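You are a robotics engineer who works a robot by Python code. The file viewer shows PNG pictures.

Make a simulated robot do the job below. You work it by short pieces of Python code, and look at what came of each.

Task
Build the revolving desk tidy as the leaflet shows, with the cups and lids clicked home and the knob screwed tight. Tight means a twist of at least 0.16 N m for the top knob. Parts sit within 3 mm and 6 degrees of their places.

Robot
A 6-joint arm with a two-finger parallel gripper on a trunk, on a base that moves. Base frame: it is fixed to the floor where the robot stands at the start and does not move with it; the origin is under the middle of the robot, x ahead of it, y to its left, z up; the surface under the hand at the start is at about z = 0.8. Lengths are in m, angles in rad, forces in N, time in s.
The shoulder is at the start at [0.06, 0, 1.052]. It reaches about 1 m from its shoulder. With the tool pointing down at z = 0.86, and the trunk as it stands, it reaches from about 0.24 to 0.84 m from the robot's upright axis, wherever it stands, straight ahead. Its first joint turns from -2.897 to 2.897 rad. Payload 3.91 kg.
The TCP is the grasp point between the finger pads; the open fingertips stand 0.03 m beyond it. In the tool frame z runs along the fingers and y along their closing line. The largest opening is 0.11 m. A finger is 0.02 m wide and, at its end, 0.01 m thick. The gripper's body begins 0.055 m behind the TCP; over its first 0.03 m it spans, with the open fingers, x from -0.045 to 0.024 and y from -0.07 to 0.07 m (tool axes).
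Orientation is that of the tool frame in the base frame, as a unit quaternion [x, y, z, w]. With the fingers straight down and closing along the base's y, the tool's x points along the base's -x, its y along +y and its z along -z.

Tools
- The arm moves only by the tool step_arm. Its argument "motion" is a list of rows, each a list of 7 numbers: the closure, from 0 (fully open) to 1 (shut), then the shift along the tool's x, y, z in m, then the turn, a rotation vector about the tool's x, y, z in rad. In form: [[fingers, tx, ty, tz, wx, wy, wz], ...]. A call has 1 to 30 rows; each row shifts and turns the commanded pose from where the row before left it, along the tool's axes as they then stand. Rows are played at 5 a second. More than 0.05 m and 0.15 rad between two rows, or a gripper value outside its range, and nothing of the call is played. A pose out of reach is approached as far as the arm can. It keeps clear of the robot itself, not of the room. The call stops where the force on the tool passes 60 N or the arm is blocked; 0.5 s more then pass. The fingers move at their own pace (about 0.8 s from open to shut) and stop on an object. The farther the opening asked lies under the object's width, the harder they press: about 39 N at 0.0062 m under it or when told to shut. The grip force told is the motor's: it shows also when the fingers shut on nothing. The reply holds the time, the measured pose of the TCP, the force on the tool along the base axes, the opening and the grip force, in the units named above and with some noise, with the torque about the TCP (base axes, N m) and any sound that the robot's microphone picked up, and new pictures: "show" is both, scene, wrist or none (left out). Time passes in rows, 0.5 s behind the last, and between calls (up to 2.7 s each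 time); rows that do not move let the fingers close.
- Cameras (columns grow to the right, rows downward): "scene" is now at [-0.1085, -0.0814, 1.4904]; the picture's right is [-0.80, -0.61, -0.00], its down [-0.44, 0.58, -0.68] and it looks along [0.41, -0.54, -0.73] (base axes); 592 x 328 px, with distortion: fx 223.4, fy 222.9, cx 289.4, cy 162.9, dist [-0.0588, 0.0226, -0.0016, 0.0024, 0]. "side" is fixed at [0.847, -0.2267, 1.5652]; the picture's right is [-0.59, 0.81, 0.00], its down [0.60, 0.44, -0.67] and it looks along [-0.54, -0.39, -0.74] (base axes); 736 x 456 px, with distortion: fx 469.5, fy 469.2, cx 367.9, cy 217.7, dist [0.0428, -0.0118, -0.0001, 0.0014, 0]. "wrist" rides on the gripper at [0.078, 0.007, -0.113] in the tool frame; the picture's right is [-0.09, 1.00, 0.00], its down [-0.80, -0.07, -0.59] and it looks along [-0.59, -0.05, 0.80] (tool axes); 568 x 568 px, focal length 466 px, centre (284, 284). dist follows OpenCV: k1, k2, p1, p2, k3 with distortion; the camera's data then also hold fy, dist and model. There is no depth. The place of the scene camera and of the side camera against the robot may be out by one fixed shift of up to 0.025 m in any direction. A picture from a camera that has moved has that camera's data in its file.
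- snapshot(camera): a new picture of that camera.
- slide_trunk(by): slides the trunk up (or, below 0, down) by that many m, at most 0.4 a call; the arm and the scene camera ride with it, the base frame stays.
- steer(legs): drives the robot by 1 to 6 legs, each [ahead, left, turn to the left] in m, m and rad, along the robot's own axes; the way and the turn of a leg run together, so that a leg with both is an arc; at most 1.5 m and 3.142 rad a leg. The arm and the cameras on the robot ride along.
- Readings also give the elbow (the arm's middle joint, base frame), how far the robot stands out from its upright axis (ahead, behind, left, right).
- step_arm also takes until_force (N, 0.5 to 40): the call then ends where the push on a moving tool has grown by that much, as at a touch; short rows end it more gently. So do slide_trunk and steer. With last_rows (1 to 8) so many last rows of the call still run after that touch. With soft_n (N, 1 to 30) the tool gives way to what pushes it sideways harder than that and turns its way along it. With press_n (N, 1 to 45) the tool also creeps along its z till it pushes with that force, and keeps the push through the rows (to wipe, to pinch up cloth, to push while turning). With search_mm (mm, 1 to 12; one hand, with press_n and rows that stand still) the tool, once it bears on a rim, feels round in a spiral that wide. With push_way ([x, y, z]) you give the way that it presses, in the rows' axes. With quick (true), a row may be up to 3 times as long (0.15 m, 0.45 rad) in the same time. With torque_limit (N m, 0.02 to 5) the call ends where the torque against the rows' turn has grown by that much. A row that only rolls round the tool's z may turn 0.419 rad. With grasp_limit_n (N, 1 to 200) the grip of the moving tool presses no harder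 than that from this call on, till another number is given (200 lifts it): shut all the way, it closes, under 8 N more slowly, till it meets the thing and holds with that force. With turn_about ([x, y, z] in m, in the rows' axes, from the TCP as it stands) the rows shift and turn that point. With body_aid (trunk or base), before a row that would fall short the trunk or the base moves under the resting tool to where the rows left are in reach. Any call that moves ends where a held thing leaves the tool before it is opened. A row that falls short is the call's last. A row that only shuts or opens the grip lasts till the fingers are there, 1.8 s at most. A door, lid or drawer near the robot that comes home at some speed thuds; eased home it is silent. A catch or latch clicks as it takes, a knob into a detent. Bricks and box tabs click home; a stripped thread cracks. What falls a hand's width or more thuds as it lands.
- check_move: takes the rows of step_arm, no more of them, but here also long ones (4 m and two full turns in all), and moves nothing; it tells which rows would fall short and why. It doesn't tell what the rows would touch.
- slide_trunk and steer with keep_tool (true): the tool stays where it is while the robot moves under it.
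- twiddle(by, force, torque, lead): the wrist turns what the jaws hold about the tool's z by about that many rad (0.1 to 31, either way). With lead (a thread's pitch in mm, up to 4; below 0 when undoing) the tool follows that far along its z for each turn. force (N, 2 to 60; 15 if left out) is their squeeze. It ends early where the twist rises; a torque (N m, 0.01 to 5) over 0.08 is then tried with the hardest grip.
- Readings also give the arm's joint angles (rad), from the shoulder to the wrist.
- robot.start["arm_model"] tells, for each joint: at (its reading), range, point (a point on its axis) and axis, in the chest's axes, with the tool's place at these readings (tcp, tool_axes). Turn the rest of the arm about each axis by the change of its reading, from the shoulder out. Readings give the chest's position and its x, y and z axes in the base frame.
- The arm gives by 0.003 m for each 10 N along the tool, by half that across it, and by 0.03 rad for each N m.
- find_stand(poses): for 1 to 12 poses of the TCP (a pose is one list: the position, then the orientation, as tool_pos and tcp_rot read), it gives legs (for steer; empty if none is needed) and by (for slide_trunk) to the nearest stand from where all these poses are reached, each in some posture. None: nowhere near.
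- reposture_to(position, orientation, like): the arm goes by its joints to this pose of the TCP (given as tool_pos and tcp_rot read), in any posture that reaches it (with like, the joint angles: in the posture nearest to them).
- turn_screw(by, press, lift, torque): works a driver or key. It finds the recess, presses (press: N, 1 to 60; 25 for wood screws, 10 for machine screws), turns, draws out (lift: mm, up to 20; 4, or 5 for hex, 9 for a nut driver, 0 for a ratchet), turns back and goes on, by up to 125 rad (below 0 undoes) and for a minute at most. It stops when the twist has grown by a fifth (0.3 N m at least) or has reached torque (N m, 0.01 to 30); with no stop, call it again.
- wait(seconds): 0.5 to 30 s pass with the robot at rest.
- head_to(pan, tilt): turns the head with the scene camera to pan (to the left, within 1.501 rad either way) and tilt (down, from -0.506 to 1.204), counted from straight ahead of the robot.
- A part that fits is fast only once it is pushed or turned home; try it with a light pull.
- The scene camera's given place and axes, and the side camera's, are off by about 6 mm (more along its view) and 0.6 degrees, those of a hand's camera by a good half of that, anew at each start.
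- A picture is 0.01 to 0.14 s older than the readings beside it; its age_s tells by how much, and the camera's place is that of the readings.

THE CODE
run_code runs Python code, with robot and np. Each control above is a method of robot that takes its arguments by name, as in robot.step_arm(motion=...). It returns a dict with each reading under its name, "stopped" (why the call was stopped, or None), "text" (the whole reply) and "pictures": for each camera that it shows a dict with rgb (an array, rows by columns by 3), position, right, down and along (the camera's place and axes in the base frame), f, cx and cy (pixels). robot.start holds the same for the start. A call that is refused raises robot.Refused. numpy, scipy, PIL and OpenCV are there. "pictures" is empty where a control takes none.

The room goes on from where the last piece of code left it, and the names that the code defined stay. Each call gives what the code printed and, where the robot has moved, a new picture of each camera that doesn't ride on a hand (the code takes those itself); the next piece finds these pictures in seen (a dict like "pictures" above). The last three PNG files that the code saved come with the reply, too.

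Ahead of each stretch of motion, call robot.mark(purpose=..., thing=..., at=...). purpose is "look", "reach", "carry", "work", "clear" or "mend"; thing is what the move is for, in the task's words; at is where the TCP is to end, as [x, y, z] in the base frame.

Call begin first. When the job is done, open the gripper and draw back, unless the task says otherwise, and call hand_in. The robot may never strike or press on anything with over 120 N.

Request:
begin()

```text
The code runs in /workdir/runs/start0.
clock: 0.0
tool_pos: [0.3444, -0.3299, 1.1369]
tcp_rot: [0.0, 1.0, 0.0, 0.0]
ft_force: [0.3, -0.5, -0.6]
moment: [-0.01, 0.01, 0.01]
finger_gap: 0.1099
gripper_force: 0.0
joint angles: [0.705, 0.328, 0.0, 1.478, 0.0, 1.333, -0.705]
elbow: [0.1281, -0.0587, 1.4737]
trunk travel left (down, up): [-0.467, 0.073]
robot x, y, heading: [0.0019, -0.0009, 0.005]
stands out: [0.44, 0.28, 0.28, 0.399]
chest position: [0.0005, -0.0015, 1.0515]
chest axes: [[1.0, 0.0, -0.0004], [0.0, 1.0, 0.0009], [0.0004, -0.0009, 1.0]]
head pan, tilt: [-0.92, 0.822]
at 0 s; pictures: scene, side
```

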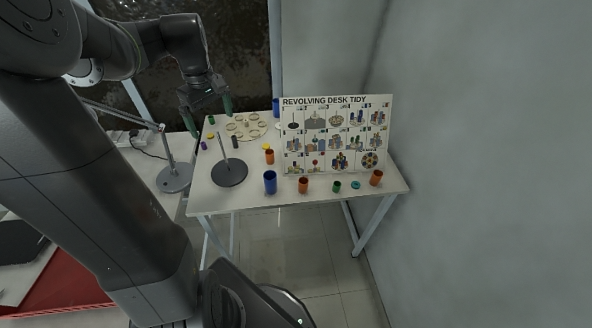

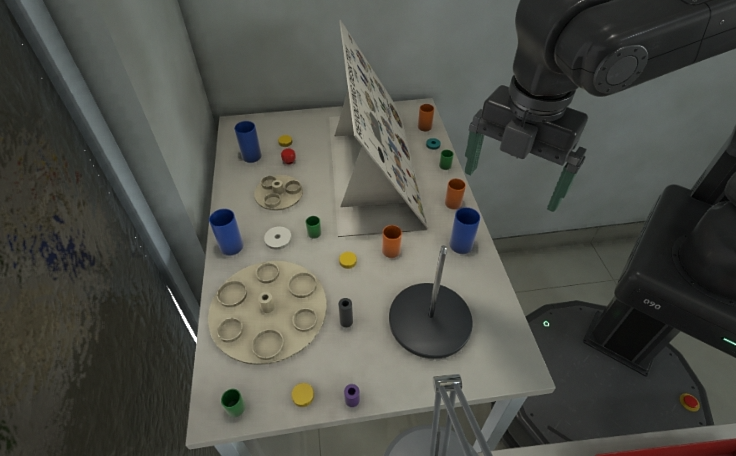

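```python
import numpy as np, cv2, json
from PIL import Image
print(robot.start.keys())
for k,v in robot.start.items():
    if k not in('pictures',): print(k, v)
P=robot.start['pictures']
for k,v in P.items(): print(k,{a:b for a,b in v.items() if a!='rgb'})
def save(img,name,s=1,box=None):
    im=Image.fromarray(np.asarray(img).astype(np.uint8))
    if box: im=im.crop(box)
    if s!=1: im=im.resize((int(im.width*s),int(im.height*s)),Image.LANCZOS)
    im.save(name)
save(P['scene']['rgb'],'a.png',8,(270,85,400,200))
save(P['side']['rgb'],'b.png',3,(180,80,560,456))
w=robot.snapshot(camera='wrist')
print(w.keys(), w['text'])
save(w['pictures']['wrist']['rgb'],'c.png',1.5)
```

```text
dict_keys(['stopped', 'text', 'clock', 'tool_pos', 'tcp_rot', 'ft_force', 'moment', 'finger_gap', 'gripper_force', 'joint angles', 'elbow', 'trunk travel left (down, up)', 'robot x, y, heading', 'stands out', 'chest position', 'chest axes', 'head pan, tilt', 'pictures', 'arm_model'])
stopped None
text clock: 0.0
tool_pos: [0.3444, -0.3299, 1.1369]
tcp_rot: [0.0, 1.0, 0.0, 0.0]
ft_force: [0.3, -0.5, -0.6]
moment: [-0.01, 0.01, 0.01]
finger_gap: 0.1099
gripper_force: 0.0
joint angles: [0.705, 0.328, 0.0, 1.478, 0.0, 1.333, -0.705]
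elbow: [0.1281, -0.0587, 1.4737]
trunk travel left (down, up): [-0.467, 0.073]
robot x, y, heading: [0.0019, -0.0009, 0.005]
stands out: [0.44, 0.28, 0.28, 0.399]
chest position: [0.0005, -0.0015, 1.0515]
chest axes: [[1.0, 0.0, -0.0004], [0.0, 1.0, 0.0009], [0.0004, -0.0009, 1.0]]
head pan, tilt: [-0.92, 0.822]
clock 0.0
tool_pos [0.3444, -0.3299, 1.1369]
tcp_rot [0.0, 1.0, 0.0, 0.0]
ft_force [0.3, -0.5, -0.6]
moment [-0.01, 0.01, 0.01]
finger_gap 0.1099
gripper_force 0.0
joint angles [0.705, 0.328, 0.0, 1.478, 0.0, 1.333, -0.705]
elbow [0.1281, -0.0587, 1.4737]
trunk travel left (down, up) [-0.467, 0.073]
robot x, y, heading [0.0019, -0.0009, 0.005]
stands out [0.44, 0.28, 0.28, 0.399]
chest position [0.0005, -0.0015, 1.0515]
chest axes [[1.0, 0.0, -0.0004], [0.0, 1.0, 0.0009], [0.0004, -0.0009, 1.0]]
head pan, tilt [-0.92, 0.822]
arm_model {'at': [0.70529, 0.32899, 0.0, 1.47899, -0.00017, 1.33378, -0.70529], 'range': [[-2.86234, 2.86234], [-1.46608, 2.05949], [0.0, 0.0], [0.03491, 2.6529], [-2.86234, 2.86234], [-2.00713, 2.00713], [-3.00197, 3.00197]], 'point': [[0.0597, 0.0008, -0.1799], [0.0596, 0.0009, 0.0001], [0.0913, -0.026, 0.1223], [0.1292, -0.058, 0.4233], [0.2055, -0.1231, 0.3477], [0.3445, -0.327, 0.2905], [0.3446, -0.327, 0.2205]], 'axis': [[0.0004, -0.0009, -1.0], [0.6482, 0.7614, -0.0004], [0.0, 0.0, 0.0], [0.6482, 0.7614, -0.0004], [0.7402, -0.6303, -0.234], [0.6482, 0.7614, -0.0005], [0.0003, -0.001, -1.0]], 'slides': [False, False, False, False, False, False, False], 'tcp': [0.3446, -0.3272, 0.0855], 'tool_axes': [[-1.0, -0.0001, -0.0003], [-0.0001, 1.0, -0.001], [0.0003, -0.001, -1.0]]}
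scene {'position': array([-0.1085, -0.0814,  1.4904]), 'right': array([-7.959e-01, -6.054e-01, -3.000e-04]), 'down': array([-0.4434,  0.5833, -0.6805]), 'along': array([ 0.4121, -0.5415, -0.7327]), 'f': 223.4, 'cx': 289.4, 'cy': 162.9, 'fy': 222.9, 'dist': array([-0.0588,  0.0226, -0.0016,  0.0024,  0.    ]), 'model': 'radial', 'age_s': 0.048}
wrist {'position': array([ 0.2662, -0.3226,  1.25  ]), 'right': array([0.0882, 0.9961, 0.0015]), 'down': array([ 0.802 , -0.072 ,  0.5929]), 'along': array([ 0.5907, -0.0511, -0.8053]), 'f': 466.5, 'cx': 284.0, 'cy': 284.0, 'age_s': 0.021}
side {'position': array([ 0.847 , -0.2267,  1.5652]), 'right': array([-0.5898,  0.8076,  0.    ]), 'down': array([ 0.6013,  0.4391, -0.6676]), 'along': array([-0.5391, -0.3937, -0.7446]), 'f': 469.5, 'cx': 367.9, 'cy': 217.7, 'fy': 469.2, 'dist': array([ 0.0428, -0.0118, -0.0001,  0.0014,  0.    ]), 'model': 'radial', 'age_s': 0.096}
dict_keys(['stopped', 'text', 'taken', 'pictures']) taken
at 0 s; pictures: a.png, b.png, c.png
```

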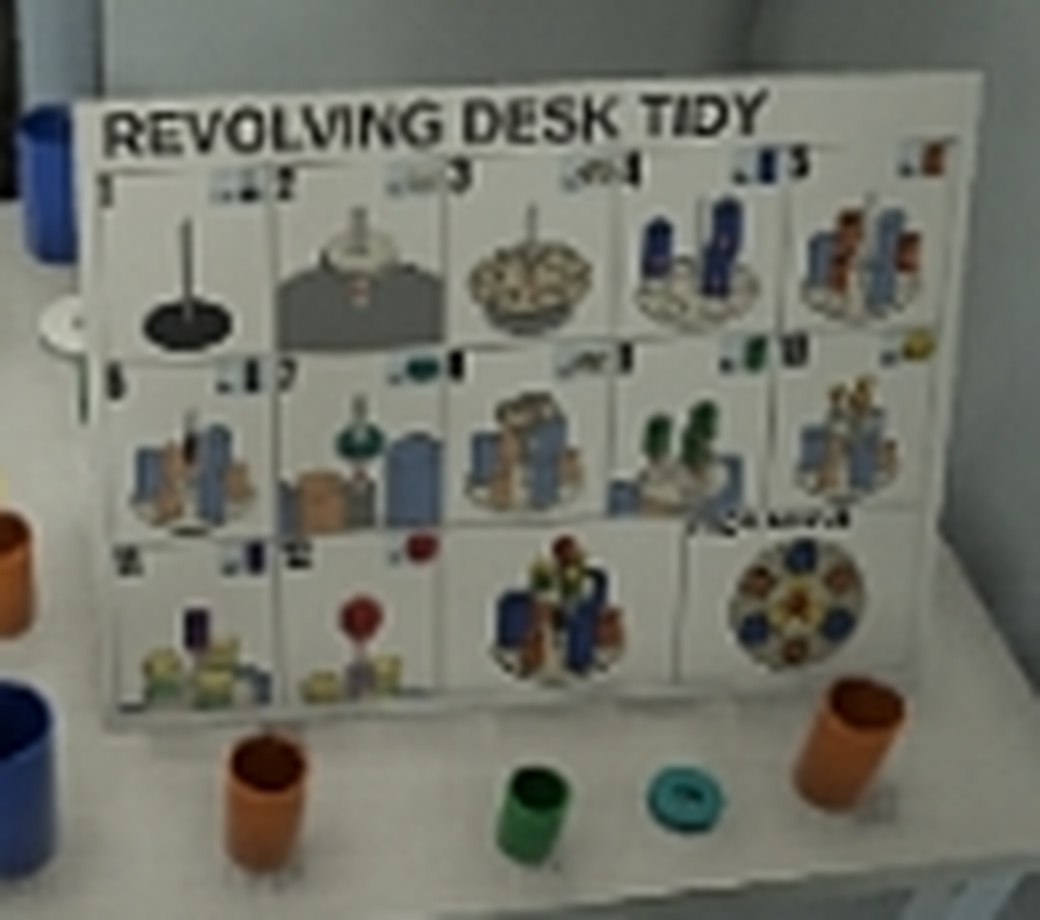

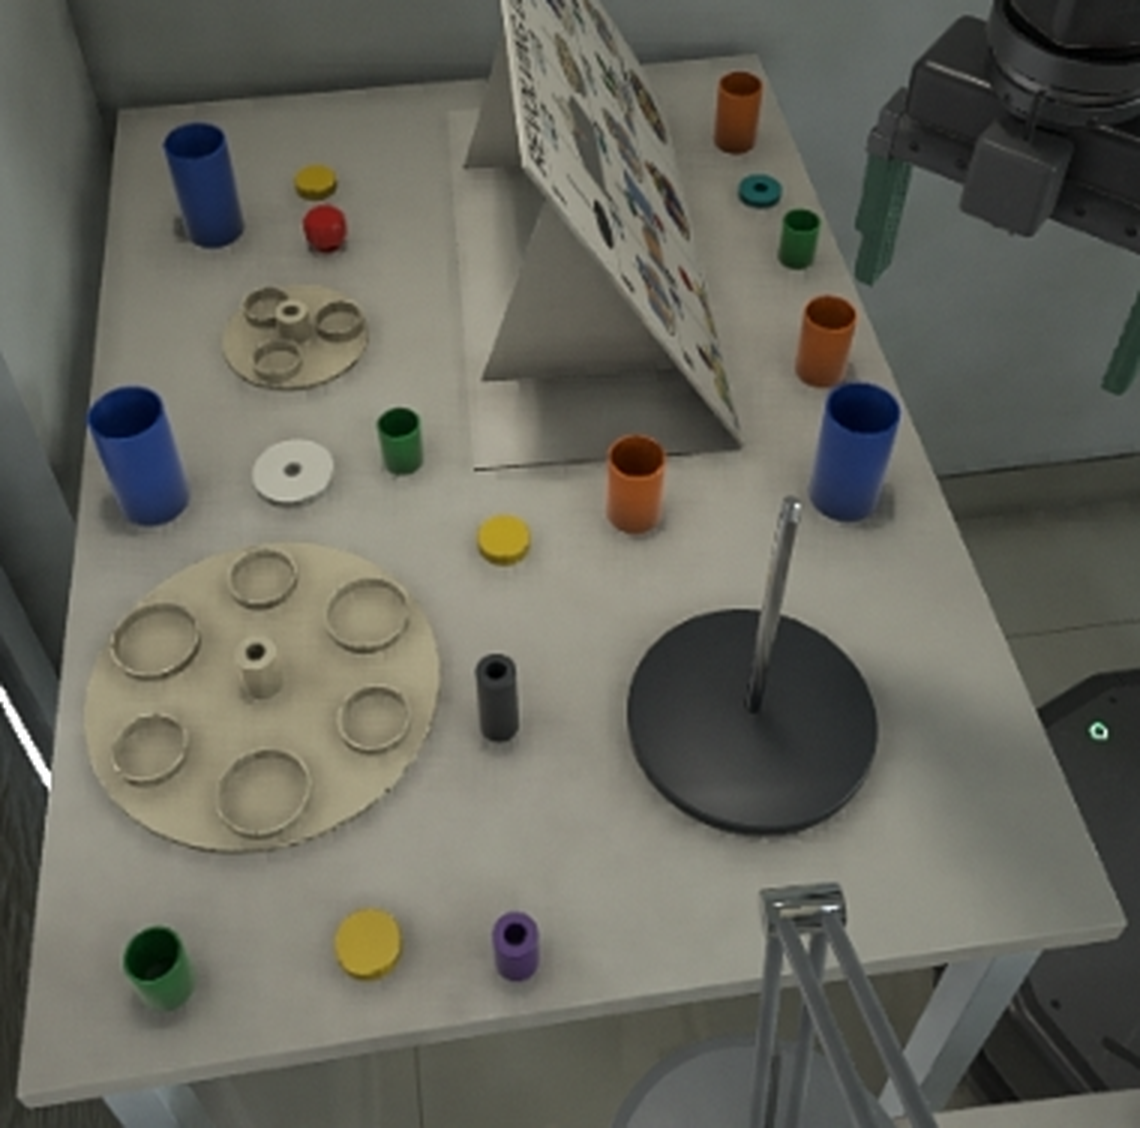

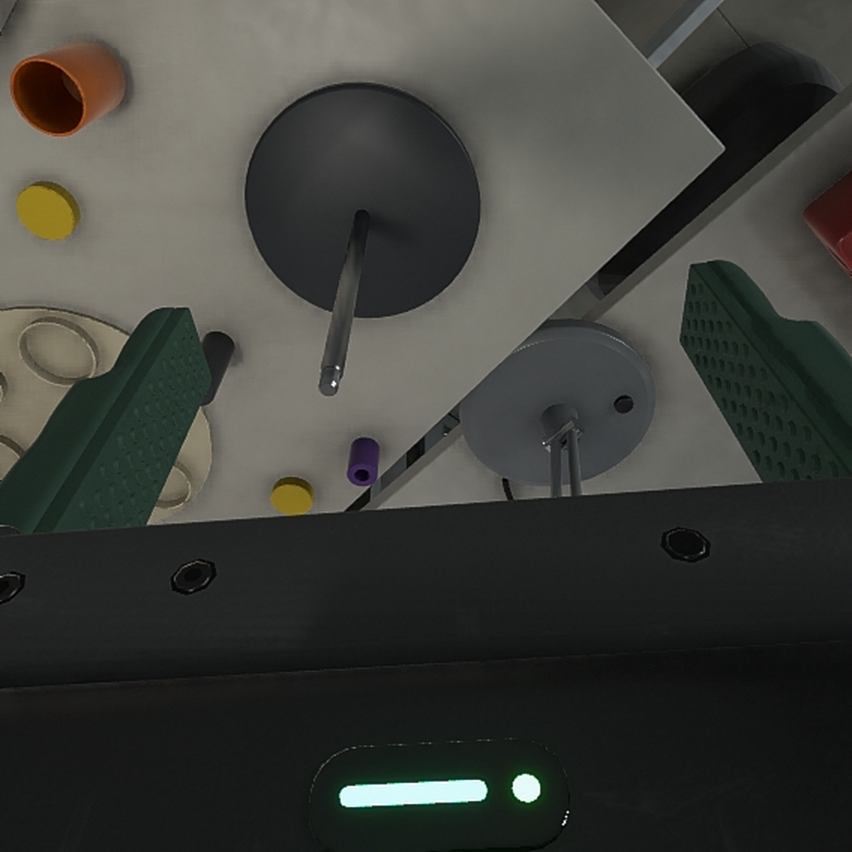

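```python
from scipy.spatial.transform import Rotation as Rot
def avg(cam,n=8):
    ps=[robot.snapshot(camera=cam)['pictures'][cam] for i in range(n)]
    p=dict(ps[-1]); p['rgb']=np.mean([q['rgb'].astype(np.float32) for q in ps],0)
    for k in('position','right','down','along'): p[k]=np.mean([q[k] for q in ps],0)
    return p
def Kd(p):
    K=np.array([[p['f'],0,p['cx']],[0,p.get('fy',p['f']),p['cy']],[0,0,1.]])
    return K,np.array(p.get('dist',np.zeros(5)),float)
def Rc(p):
    M=np.array([p['right'],p['down'],p['along']]).T
    u,s,vt=np.linalg.svd(M); return u@vt
def rays(p,uv):
    K,d=Kd(p); uv=np.array(uv,float).reshape(-1,1,2)
    n=cv2.undistortPoints(uv,K,d).reshape(-1,2)
    r=np.c_[n,np.ones(len(n))]@Rc(p).T
    return r/np.linalg.norm(r,axis=1)[:,None]
def onz(p,uv,z):
    r=rays(p,uv); o=np.array(p['position'])
    return np.squeeze(o+r*((z-o[2])/r[:,2])[:,None])
def proj(p,X):
    K,d=Kd(p); X=np.array(X,float).reshape(-1,3)
    c=(X-p['position'])@Rc(p)
    return np.squeeze(cv2.projectPoints(c,np.zeros(3),np.zeros(3),K,d)[0].reshape(-1,2))
def tri(obs):
    A=np.zeros((3,3));b=np.zeros(3)
    for p,uv in obs:
        r=rays(p,uv)[0];M=np.eye(3)-np.outer(r,r);A+=M;b+=M@p['position']
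    X=np.linalg.solve(A,b)
    return X,[np.round(proj(p,X)-uv,1) for p,uv in obs]
np.set_printoptions(precision=4,suppress=True,linewidth=150)
import time
t=time.time()
S0=avg('side',12);C0=avg('scene',12);W0=avg('wrist',12)
print(time.time()-t)
save(C0['rgb'],'a.png',10,(275,90,397,182))
save(S0['rgb'],'b.png',5,(190,90,490,275))
save(S0['rgb'],'c.png',5,(190,235,490,430))
```

```text
9.158507585525513
at 0 s; pictures: a.png, b.png, c.png
```

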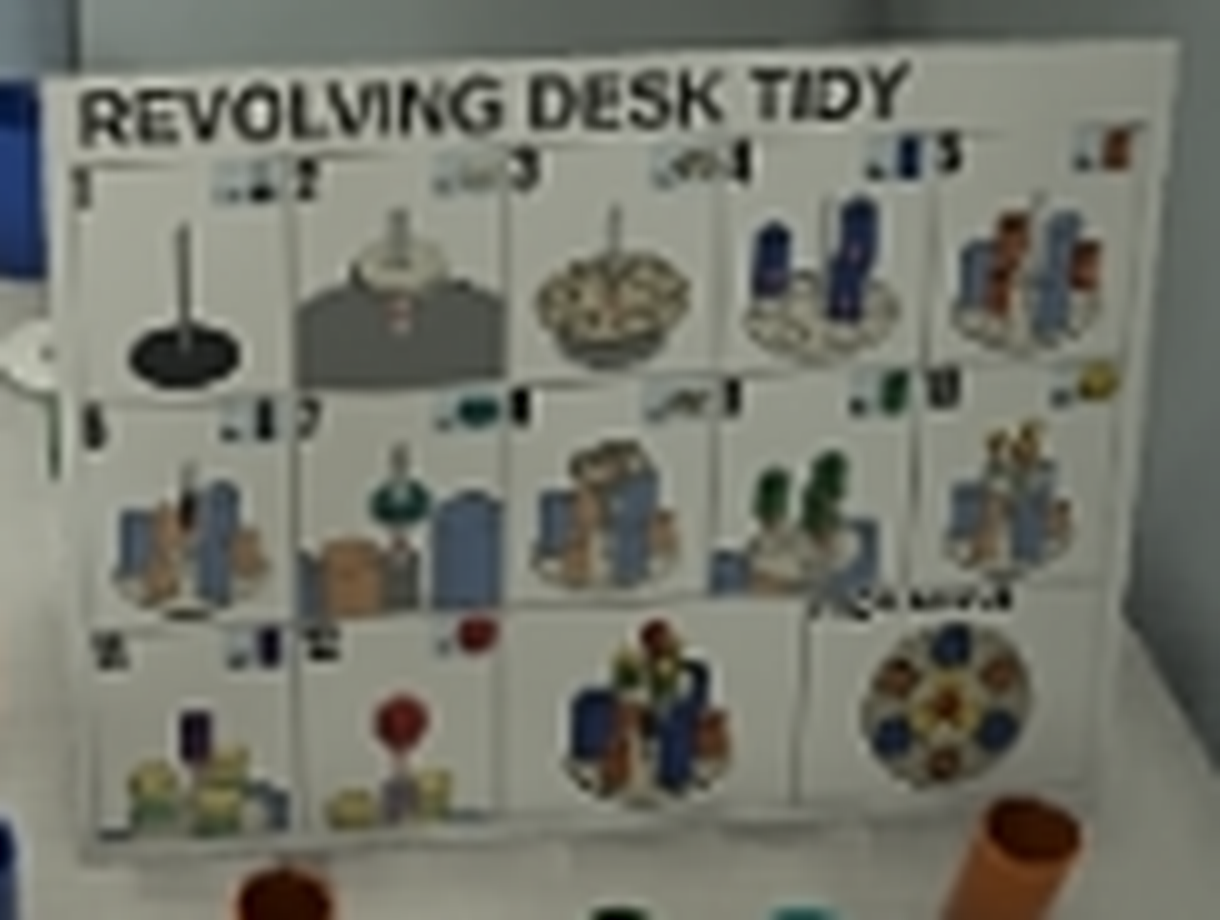

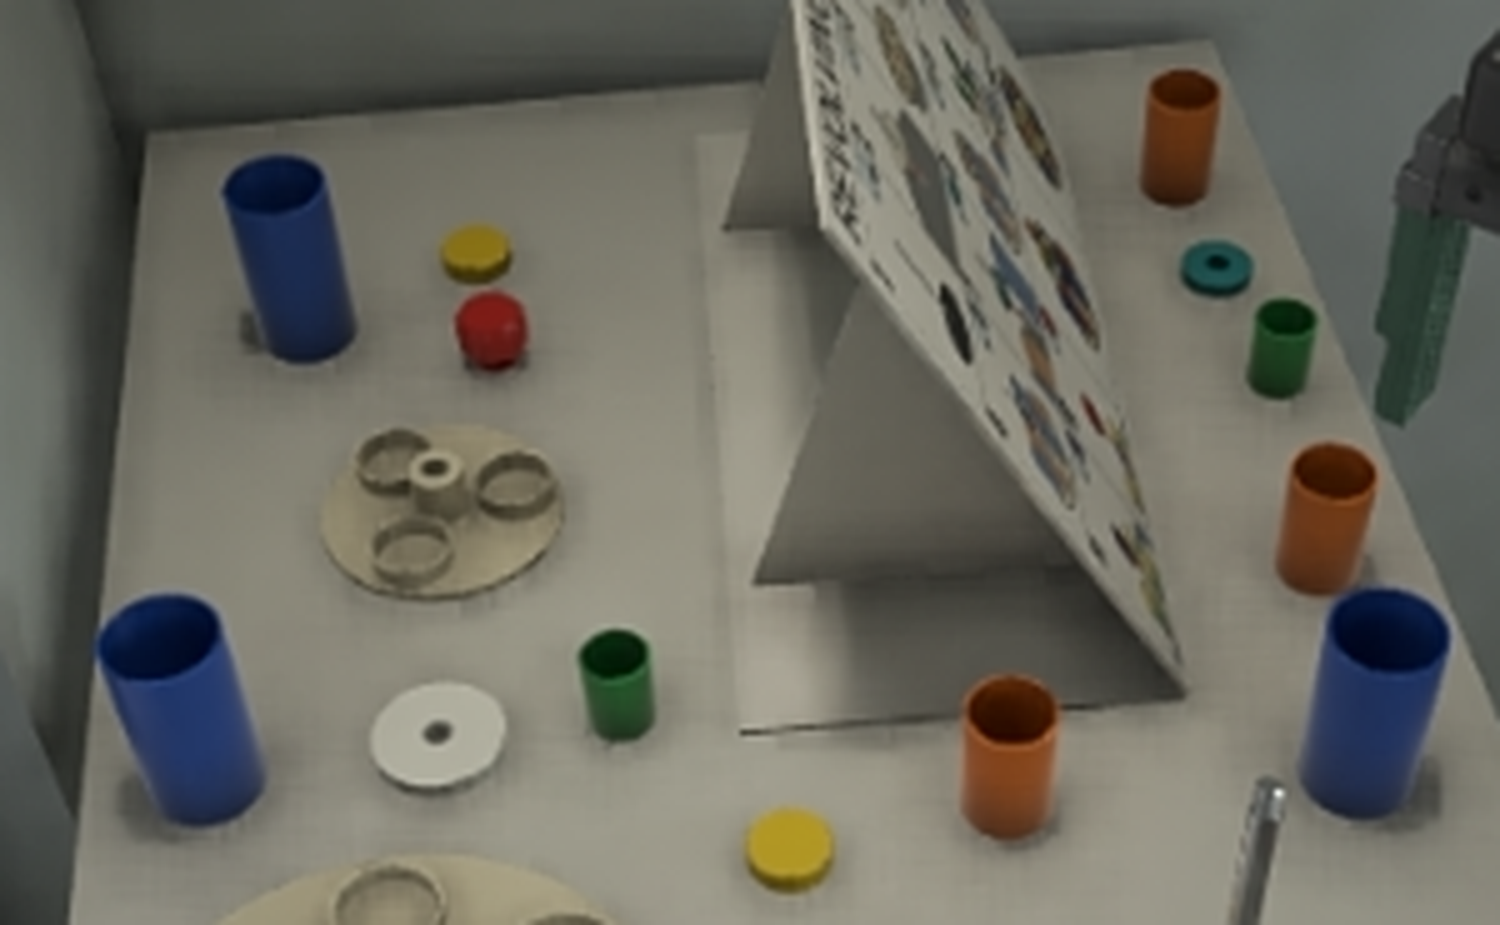

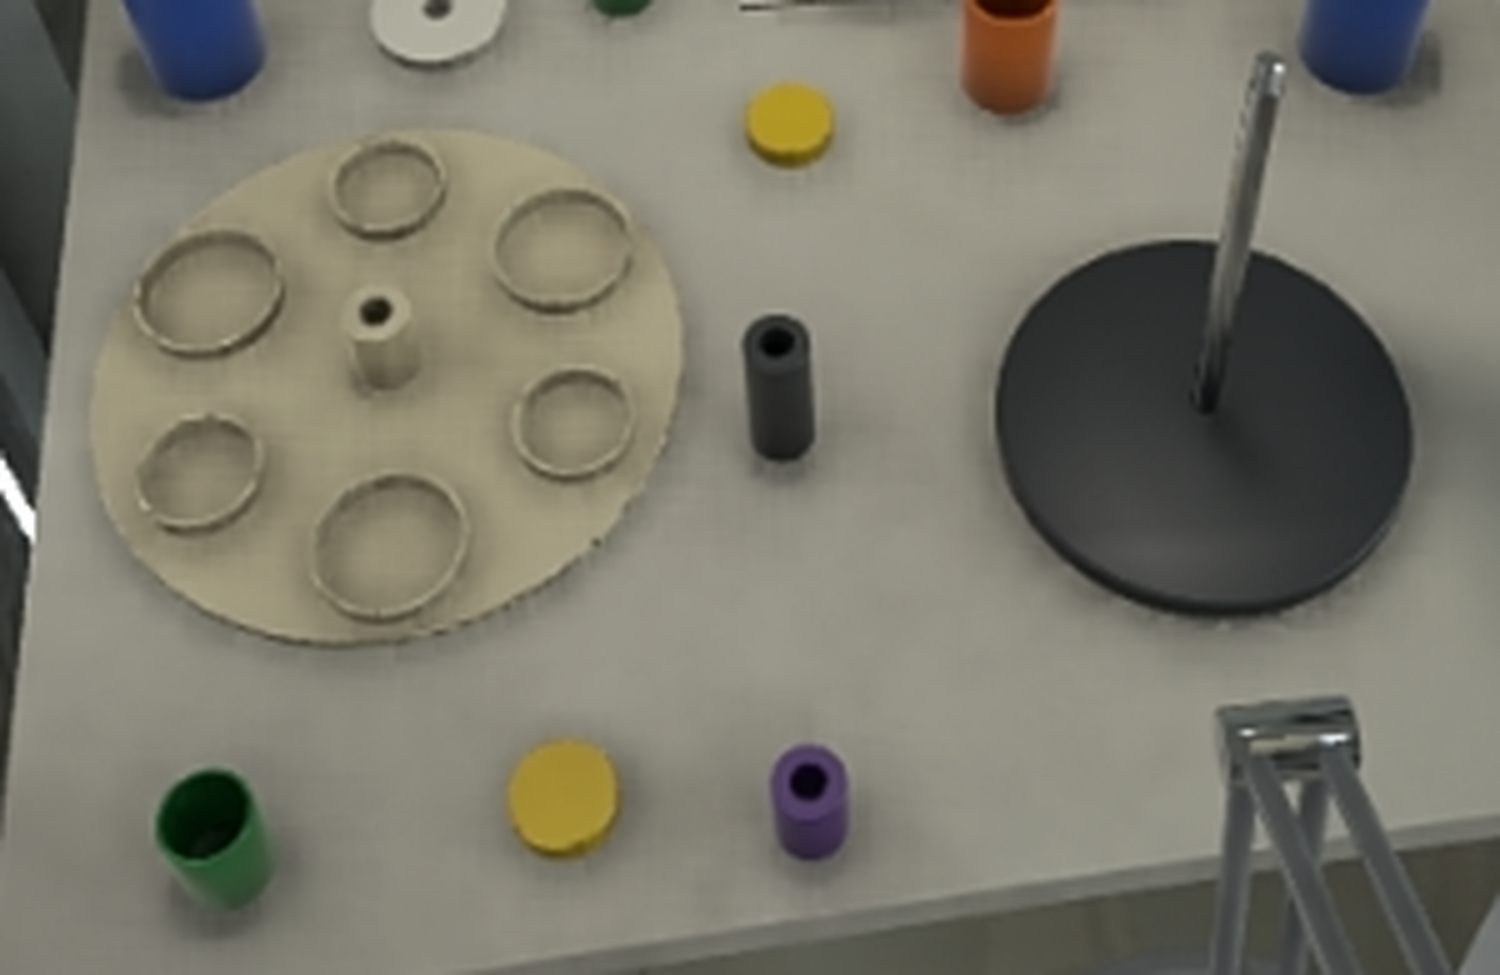

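```python
def b_(x,y): return (190+(x+.5)/5-.5,90+(y+.5)/5-.5)
def c_(x,y): return (190+(x+.5)/5-.5,235+(y+.5)/5-.5)
save(W0['rgb'],'a.png',3,(0,0,500,360))
save(C0['rgb'],'b.png',10,(180,90,300,222))
def w_(x,y): return ((x+.5)/1.5-.5,(y+.5)/1.5-.5)
for n,o in dict(rodtop=[(S0,c_(1270,66)),(W0,w_(328,386))],rodfoot=[(S0,c_(1205,402)),(W0,w_(362,217))],
  lid1=[(S0,c_(790,118)),(W0,w_(46,212))],purple=[(S0,c_(809,780)),(W0,w_(362,474))],lid2=[(S0,c_(563,792)),(W0,w_(292,499))],
  orange=[(S0,b_(1011,710)),(W0,w_(47,95))],corner=[(S0,(555,387.7)),(W0,w_(723,149))]).items(): print(n,tri(o))
for n,uv in dict(c1=(555,387.7),c2=(186.5,444.5),c3=b_(147,133),c4=b_(1215,42),l1=b_(740,733),l2=b_(1187,692),l3=b_(697,135)).items(): print(n,onz(S0,uv,0.8))
```

```text
rodtop (array([ 0.4238, -0.3859,  1.0042]), [array([4.7, 3.2]), array([-13. ,   3.4])])
rodfoot (array([ 0.4225, -0.386 ,  0.8059]), [array([4.2, 2.5]), array([-8.7,  2.2])])
lid1 (array([ 0.4045, -0.5955,  0.7918]), [array([2.3, 2.7]), array([-7.9,  1.1])])
purple (array([ 0.6237, -0.4136,  0.8236]), [array([4.4, 3.4]), array([-7. ,  1.9])])
lid2 (array([ 0.6672, -0.4828,  0.7989]), [array([3.8, 3.5]), array([-6.3,  1.9])])
orange (array([ 0.3276, -0.5404,  0.8411]), [array([2.5, 2.7]), array([-9.9,  1. ])])
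corner (array([ 0.4054, -0.1547,  0.7908]), [array([5.7, 1. ]), array([-9.7,  3.1])])
c1 [ 0.4146 -0.1636  0.8   ]
c2 [ 0.8276 -0.5813  0.8   ]
c3 [ 0.2328 -1.1731  0.8   ]
c4 [-0.1815 -0.7518  0.8   ]
l1 [ 0.3732 -0.6521  0.8   ]
l2 [ 0.2422 -0.5115  0.8   ]
l3 [ 0.0582 -0.9333  0.8   ]
at 0 s; pictures: a.png, b.png
```

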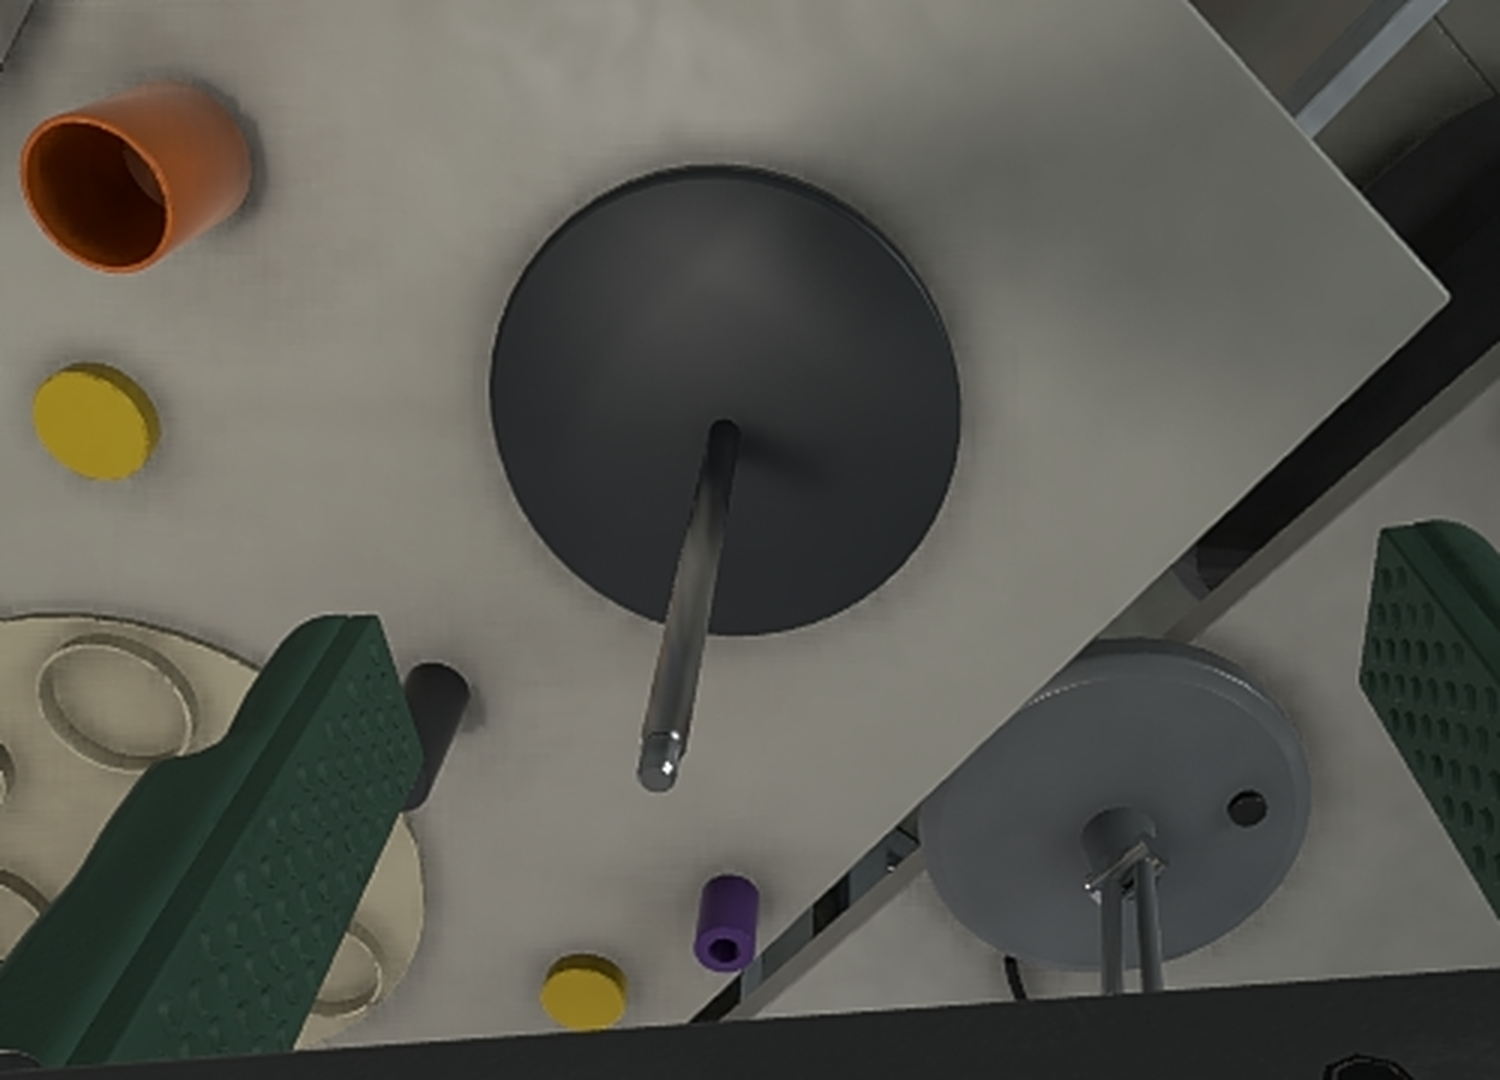

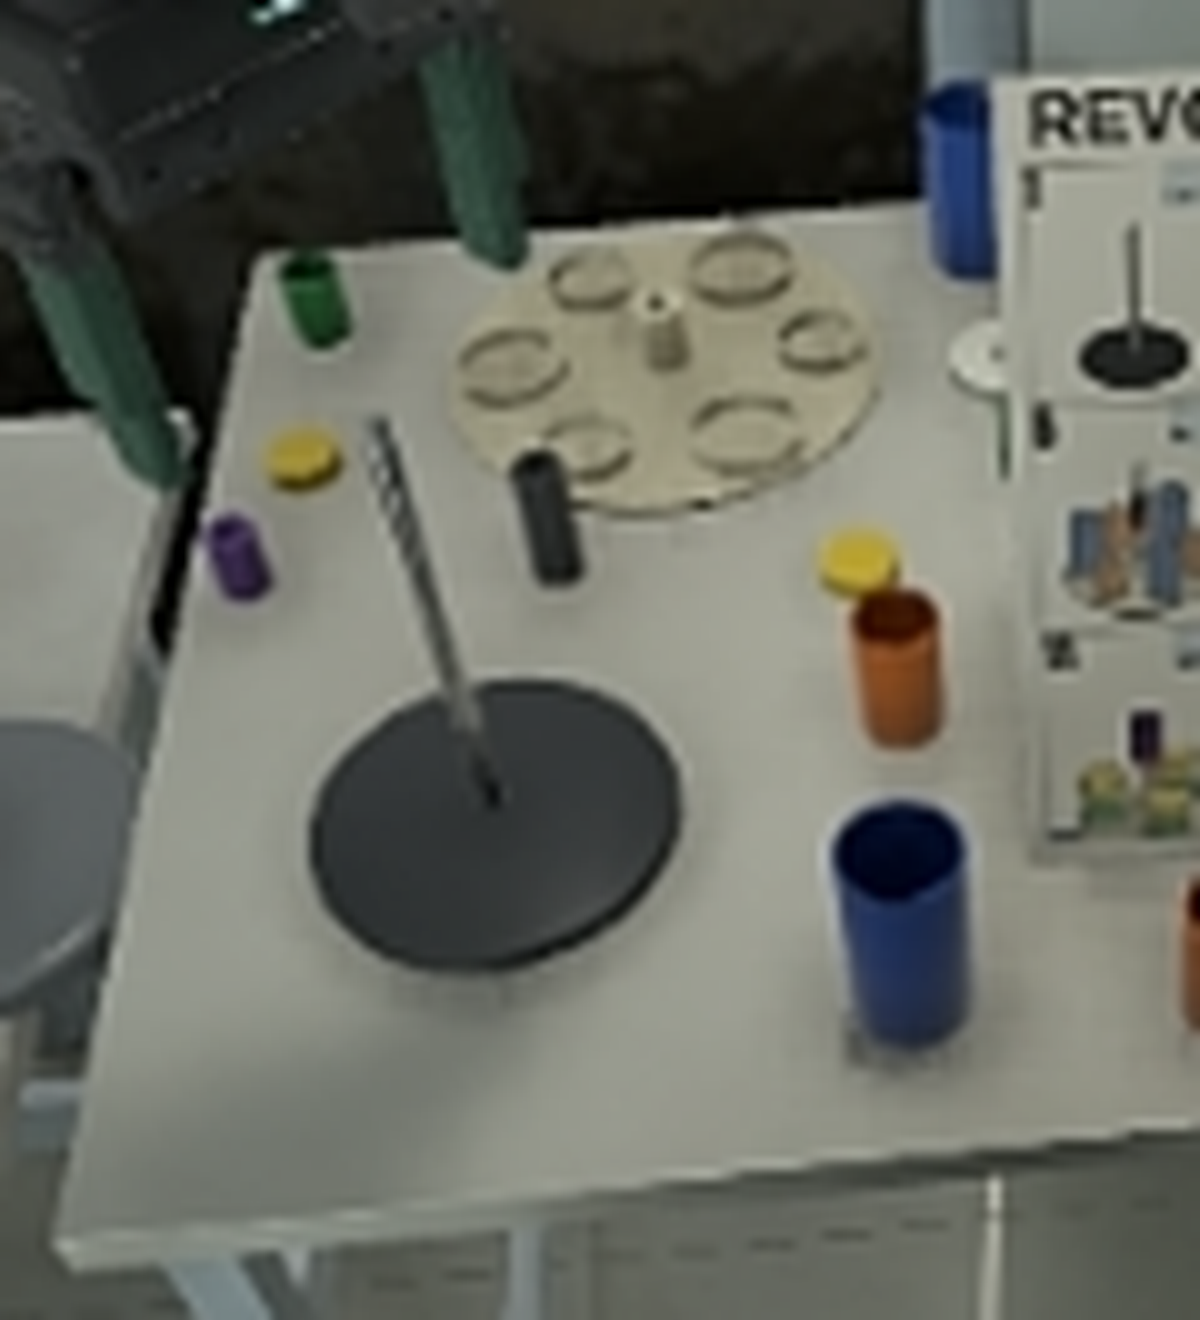

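```python
for i in range(3):
    p=robot.snapshot(camera='wrist')['pictures']['wrist']; print(p['position'],p['right'],p['along'],p['f'],p['rgb'][100,100], np.std(p['rgb']-W0['rgb']))
from scipy.optimize import least_squares
def s_(x,y): return (180+(x+.5)/10-.5,90+(y+.5)/10-.5)
def w3(x,y): return ((x+.5)/3-.5,(y+.5)/3-.5)
def a8(x,y): return (270+(x+.5)/8-.5,85+(y+.5)/8-.5)
def a10(x,y): return (275+(x+.5)/10-.5,90+(y+.5)/10-.5)
pts=dict(rodtop=dict(S=c_(1270,66),W=w3(657,775),C=s_(376,422)),rodfoot=dict(S=c_(1205,402),W=w3(724,436),C=s_(491,798)),
 lid1=dict(S=c_(790,118),W=w3(92,426),C=s_(859,557)),purple=dict(S=c_(809,780),W=w3(724,948),C=s_(230,530)),lid2=dict(S=c_(563,792),W=w3(584,998),C=s_(302,453)),
 orange=dict(S=b_(1011,710),W=w3(96,192),C=s_(895,617)),corner=dict(S=(555,387.7),W=w3(1449,297),C=s_(58,1242)),
 hub=dict(S=c_(376,311),C=s_(655,302)),dark=dict(S=c_(776,341),C=s_(535,466)),green=dict(S=c_(205,815),C=s_(307,266)),blue=dict(S=b_(1388,631),C=s_(899,850)),
 or2=dict(S=b_(1333,472),C=a8(267,763)),gr2=dict(S=b_(1285,318),C=a8(539,789)),teal=dict(S=b_(1218,263),C=a8(687,795)),or3=dict(S=b_(1184,90),C=a8(865,703)),
 lfTL=dict(S=b_(822,222),C=a10(42,78)),lfTR=dict(S=(340.5,20),C=a10(1177,40)),lfBL=dict(S=b_(1187,692),C=a10(80,862)))
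def corr(p,d):
    q=dict(p); R=Rot.from_rotvec(d[3:6]).as_matrix()@Rc(p); q['position']=p['position']+d[:3]; q['right'],q['down'],q['along']=R.T; return q
cams=dict(S=S0,W=W0,C=C0); names=list(pts)
X0=np.array([tri([(cams[c],uv) for c,uv in pts[n].items()])[0] for n in names])
def res(x):
    cs=dict(S=corr(S0,x[0:6]),C=corr(C0,x[6:12]),W=corr(W0,x[12:18])); X=x[21:].reshape(-1,3); r=[]
    for n,Xn in zip(names,X):
        for c,uv in pts[n].items(): r+=list((proj(cs[c],Xn)-uv)/0.4)
    sh=x[18:21]
    r+=list((x[0:3]-sh)/0.006)+list((x[6:9]-sh)/0.006)+list(sh/0.015)+list(x[3:6]/0.008)+list(x[9:12]/0.008)+list(x[12:15]/0.003)+list(x[15:18]/0.005)
    D=dict(zip(names,X))
    r+=list((D['rodtop'][:2]-D['rodfoot'][:2])/0.0005)+[(D[a][2]-D[b][2])/0.0005 for a,b in[('lid1','lid2'),('orange','or2'),('orange','or3'),('green','gr2')]]
    return np.array(r)
s=least_squares(res,np.r_[np.zeros(21),X0.ravel()]); x=s.x
print(x[:21].reshape(-1,3), s.cost)
for n,Xn in zip(names,x[21:].reshape(-1,3)): print(n,Xn)
rough=dict(zip(names,x[21:].reshape(-1,3))); x_r=x.copy()
S1=corr(S0,x[0:6]);C1=corr(C0,x[6:12]);W1=corr(W0,x[12:18])
save(S0['rgb']*1.7,'a.png',4,(440,0,736,230)) if False else None
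save(np.clip(S0['rgb']*2,0,255),'a.png',4,(440,0,736,230))
save(np.clip(S0['rgb']*2,0,255),'b.png',4,(440,150,736,456))
save(np.clip(C0['rgb']*1.8,0,255),'c.png',3,(0,0,450,328))
```

```text
[ 0.2662 -0.3226  1.25  ] [0.0882 0.9961 0.0015] [ 0.5907 -0.0511 -0.8053] 466.5 [135 131 120] 0.80663455
[ 0.2662 -0.3226  1.25  ] [0.0882 0.9961 0.0015] [ 0.5907 -0.0511 -0.8053] 466.5 [130 126 114] 1.7493083
[ 0.2662 -0.3226  1.25  ] [0.0882 0.9961 0.0015] [ 0.5907 -0.0511 -0.8053] 466.5 [135 132 120] 0.8091083
[[-0.0147  0.0131 -0.0068]
 [ 0.0006  0.0029 -0.0024]
 [-0.0148  0.0149  0.0022]
 [ 0.0082  0.0077  0.003 ]
 [ 0.0005 -0.0005  0.0001]
 [ 0.0001 -0.0026 -0.    ]
 [-0.0137  0.013  -0.0021]] 6.112531585632031
rodtop [ 0.4177 -0.3757  1.0141]
rodfoot [ 0.4177 -0.3759  0.8221]
lid1 [ 0.3997 -0.5757  0.8135]
purple [ 0.6123 -0.4031  0.8372]
lid2 [ 0.6541 -0.4702  0.8136]
orange [ 0.3264 -0.5216  0.8625]
corner [ 0.4016 -0.1497  0.8012]
hub [ 0.5718 -0.6267  0.8447]
dark [ 0.5081 -0.4959  0.8656]
green [ 0.7297 -0.5435  0.843 ]
blue [ 0.2298 -0.4146  0.8915]
or2 [ 0.1358 -0.4855  0.8625]
gr2 [ 0.0376 -0.5617  0.8429]
teal [-0.0135 -0.6246  0.812 ]
or3 [-0.0639 -0.6811  0.8626]
lfTL [ 0.3338 -0.6032  1.0658]
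lfTR [ 0.0225 -0.8775  1.0643]
lfBL [ 0.2345 -0.4916  0.8071]
at 0 s; pictures: a.png, b.png, c.png
```

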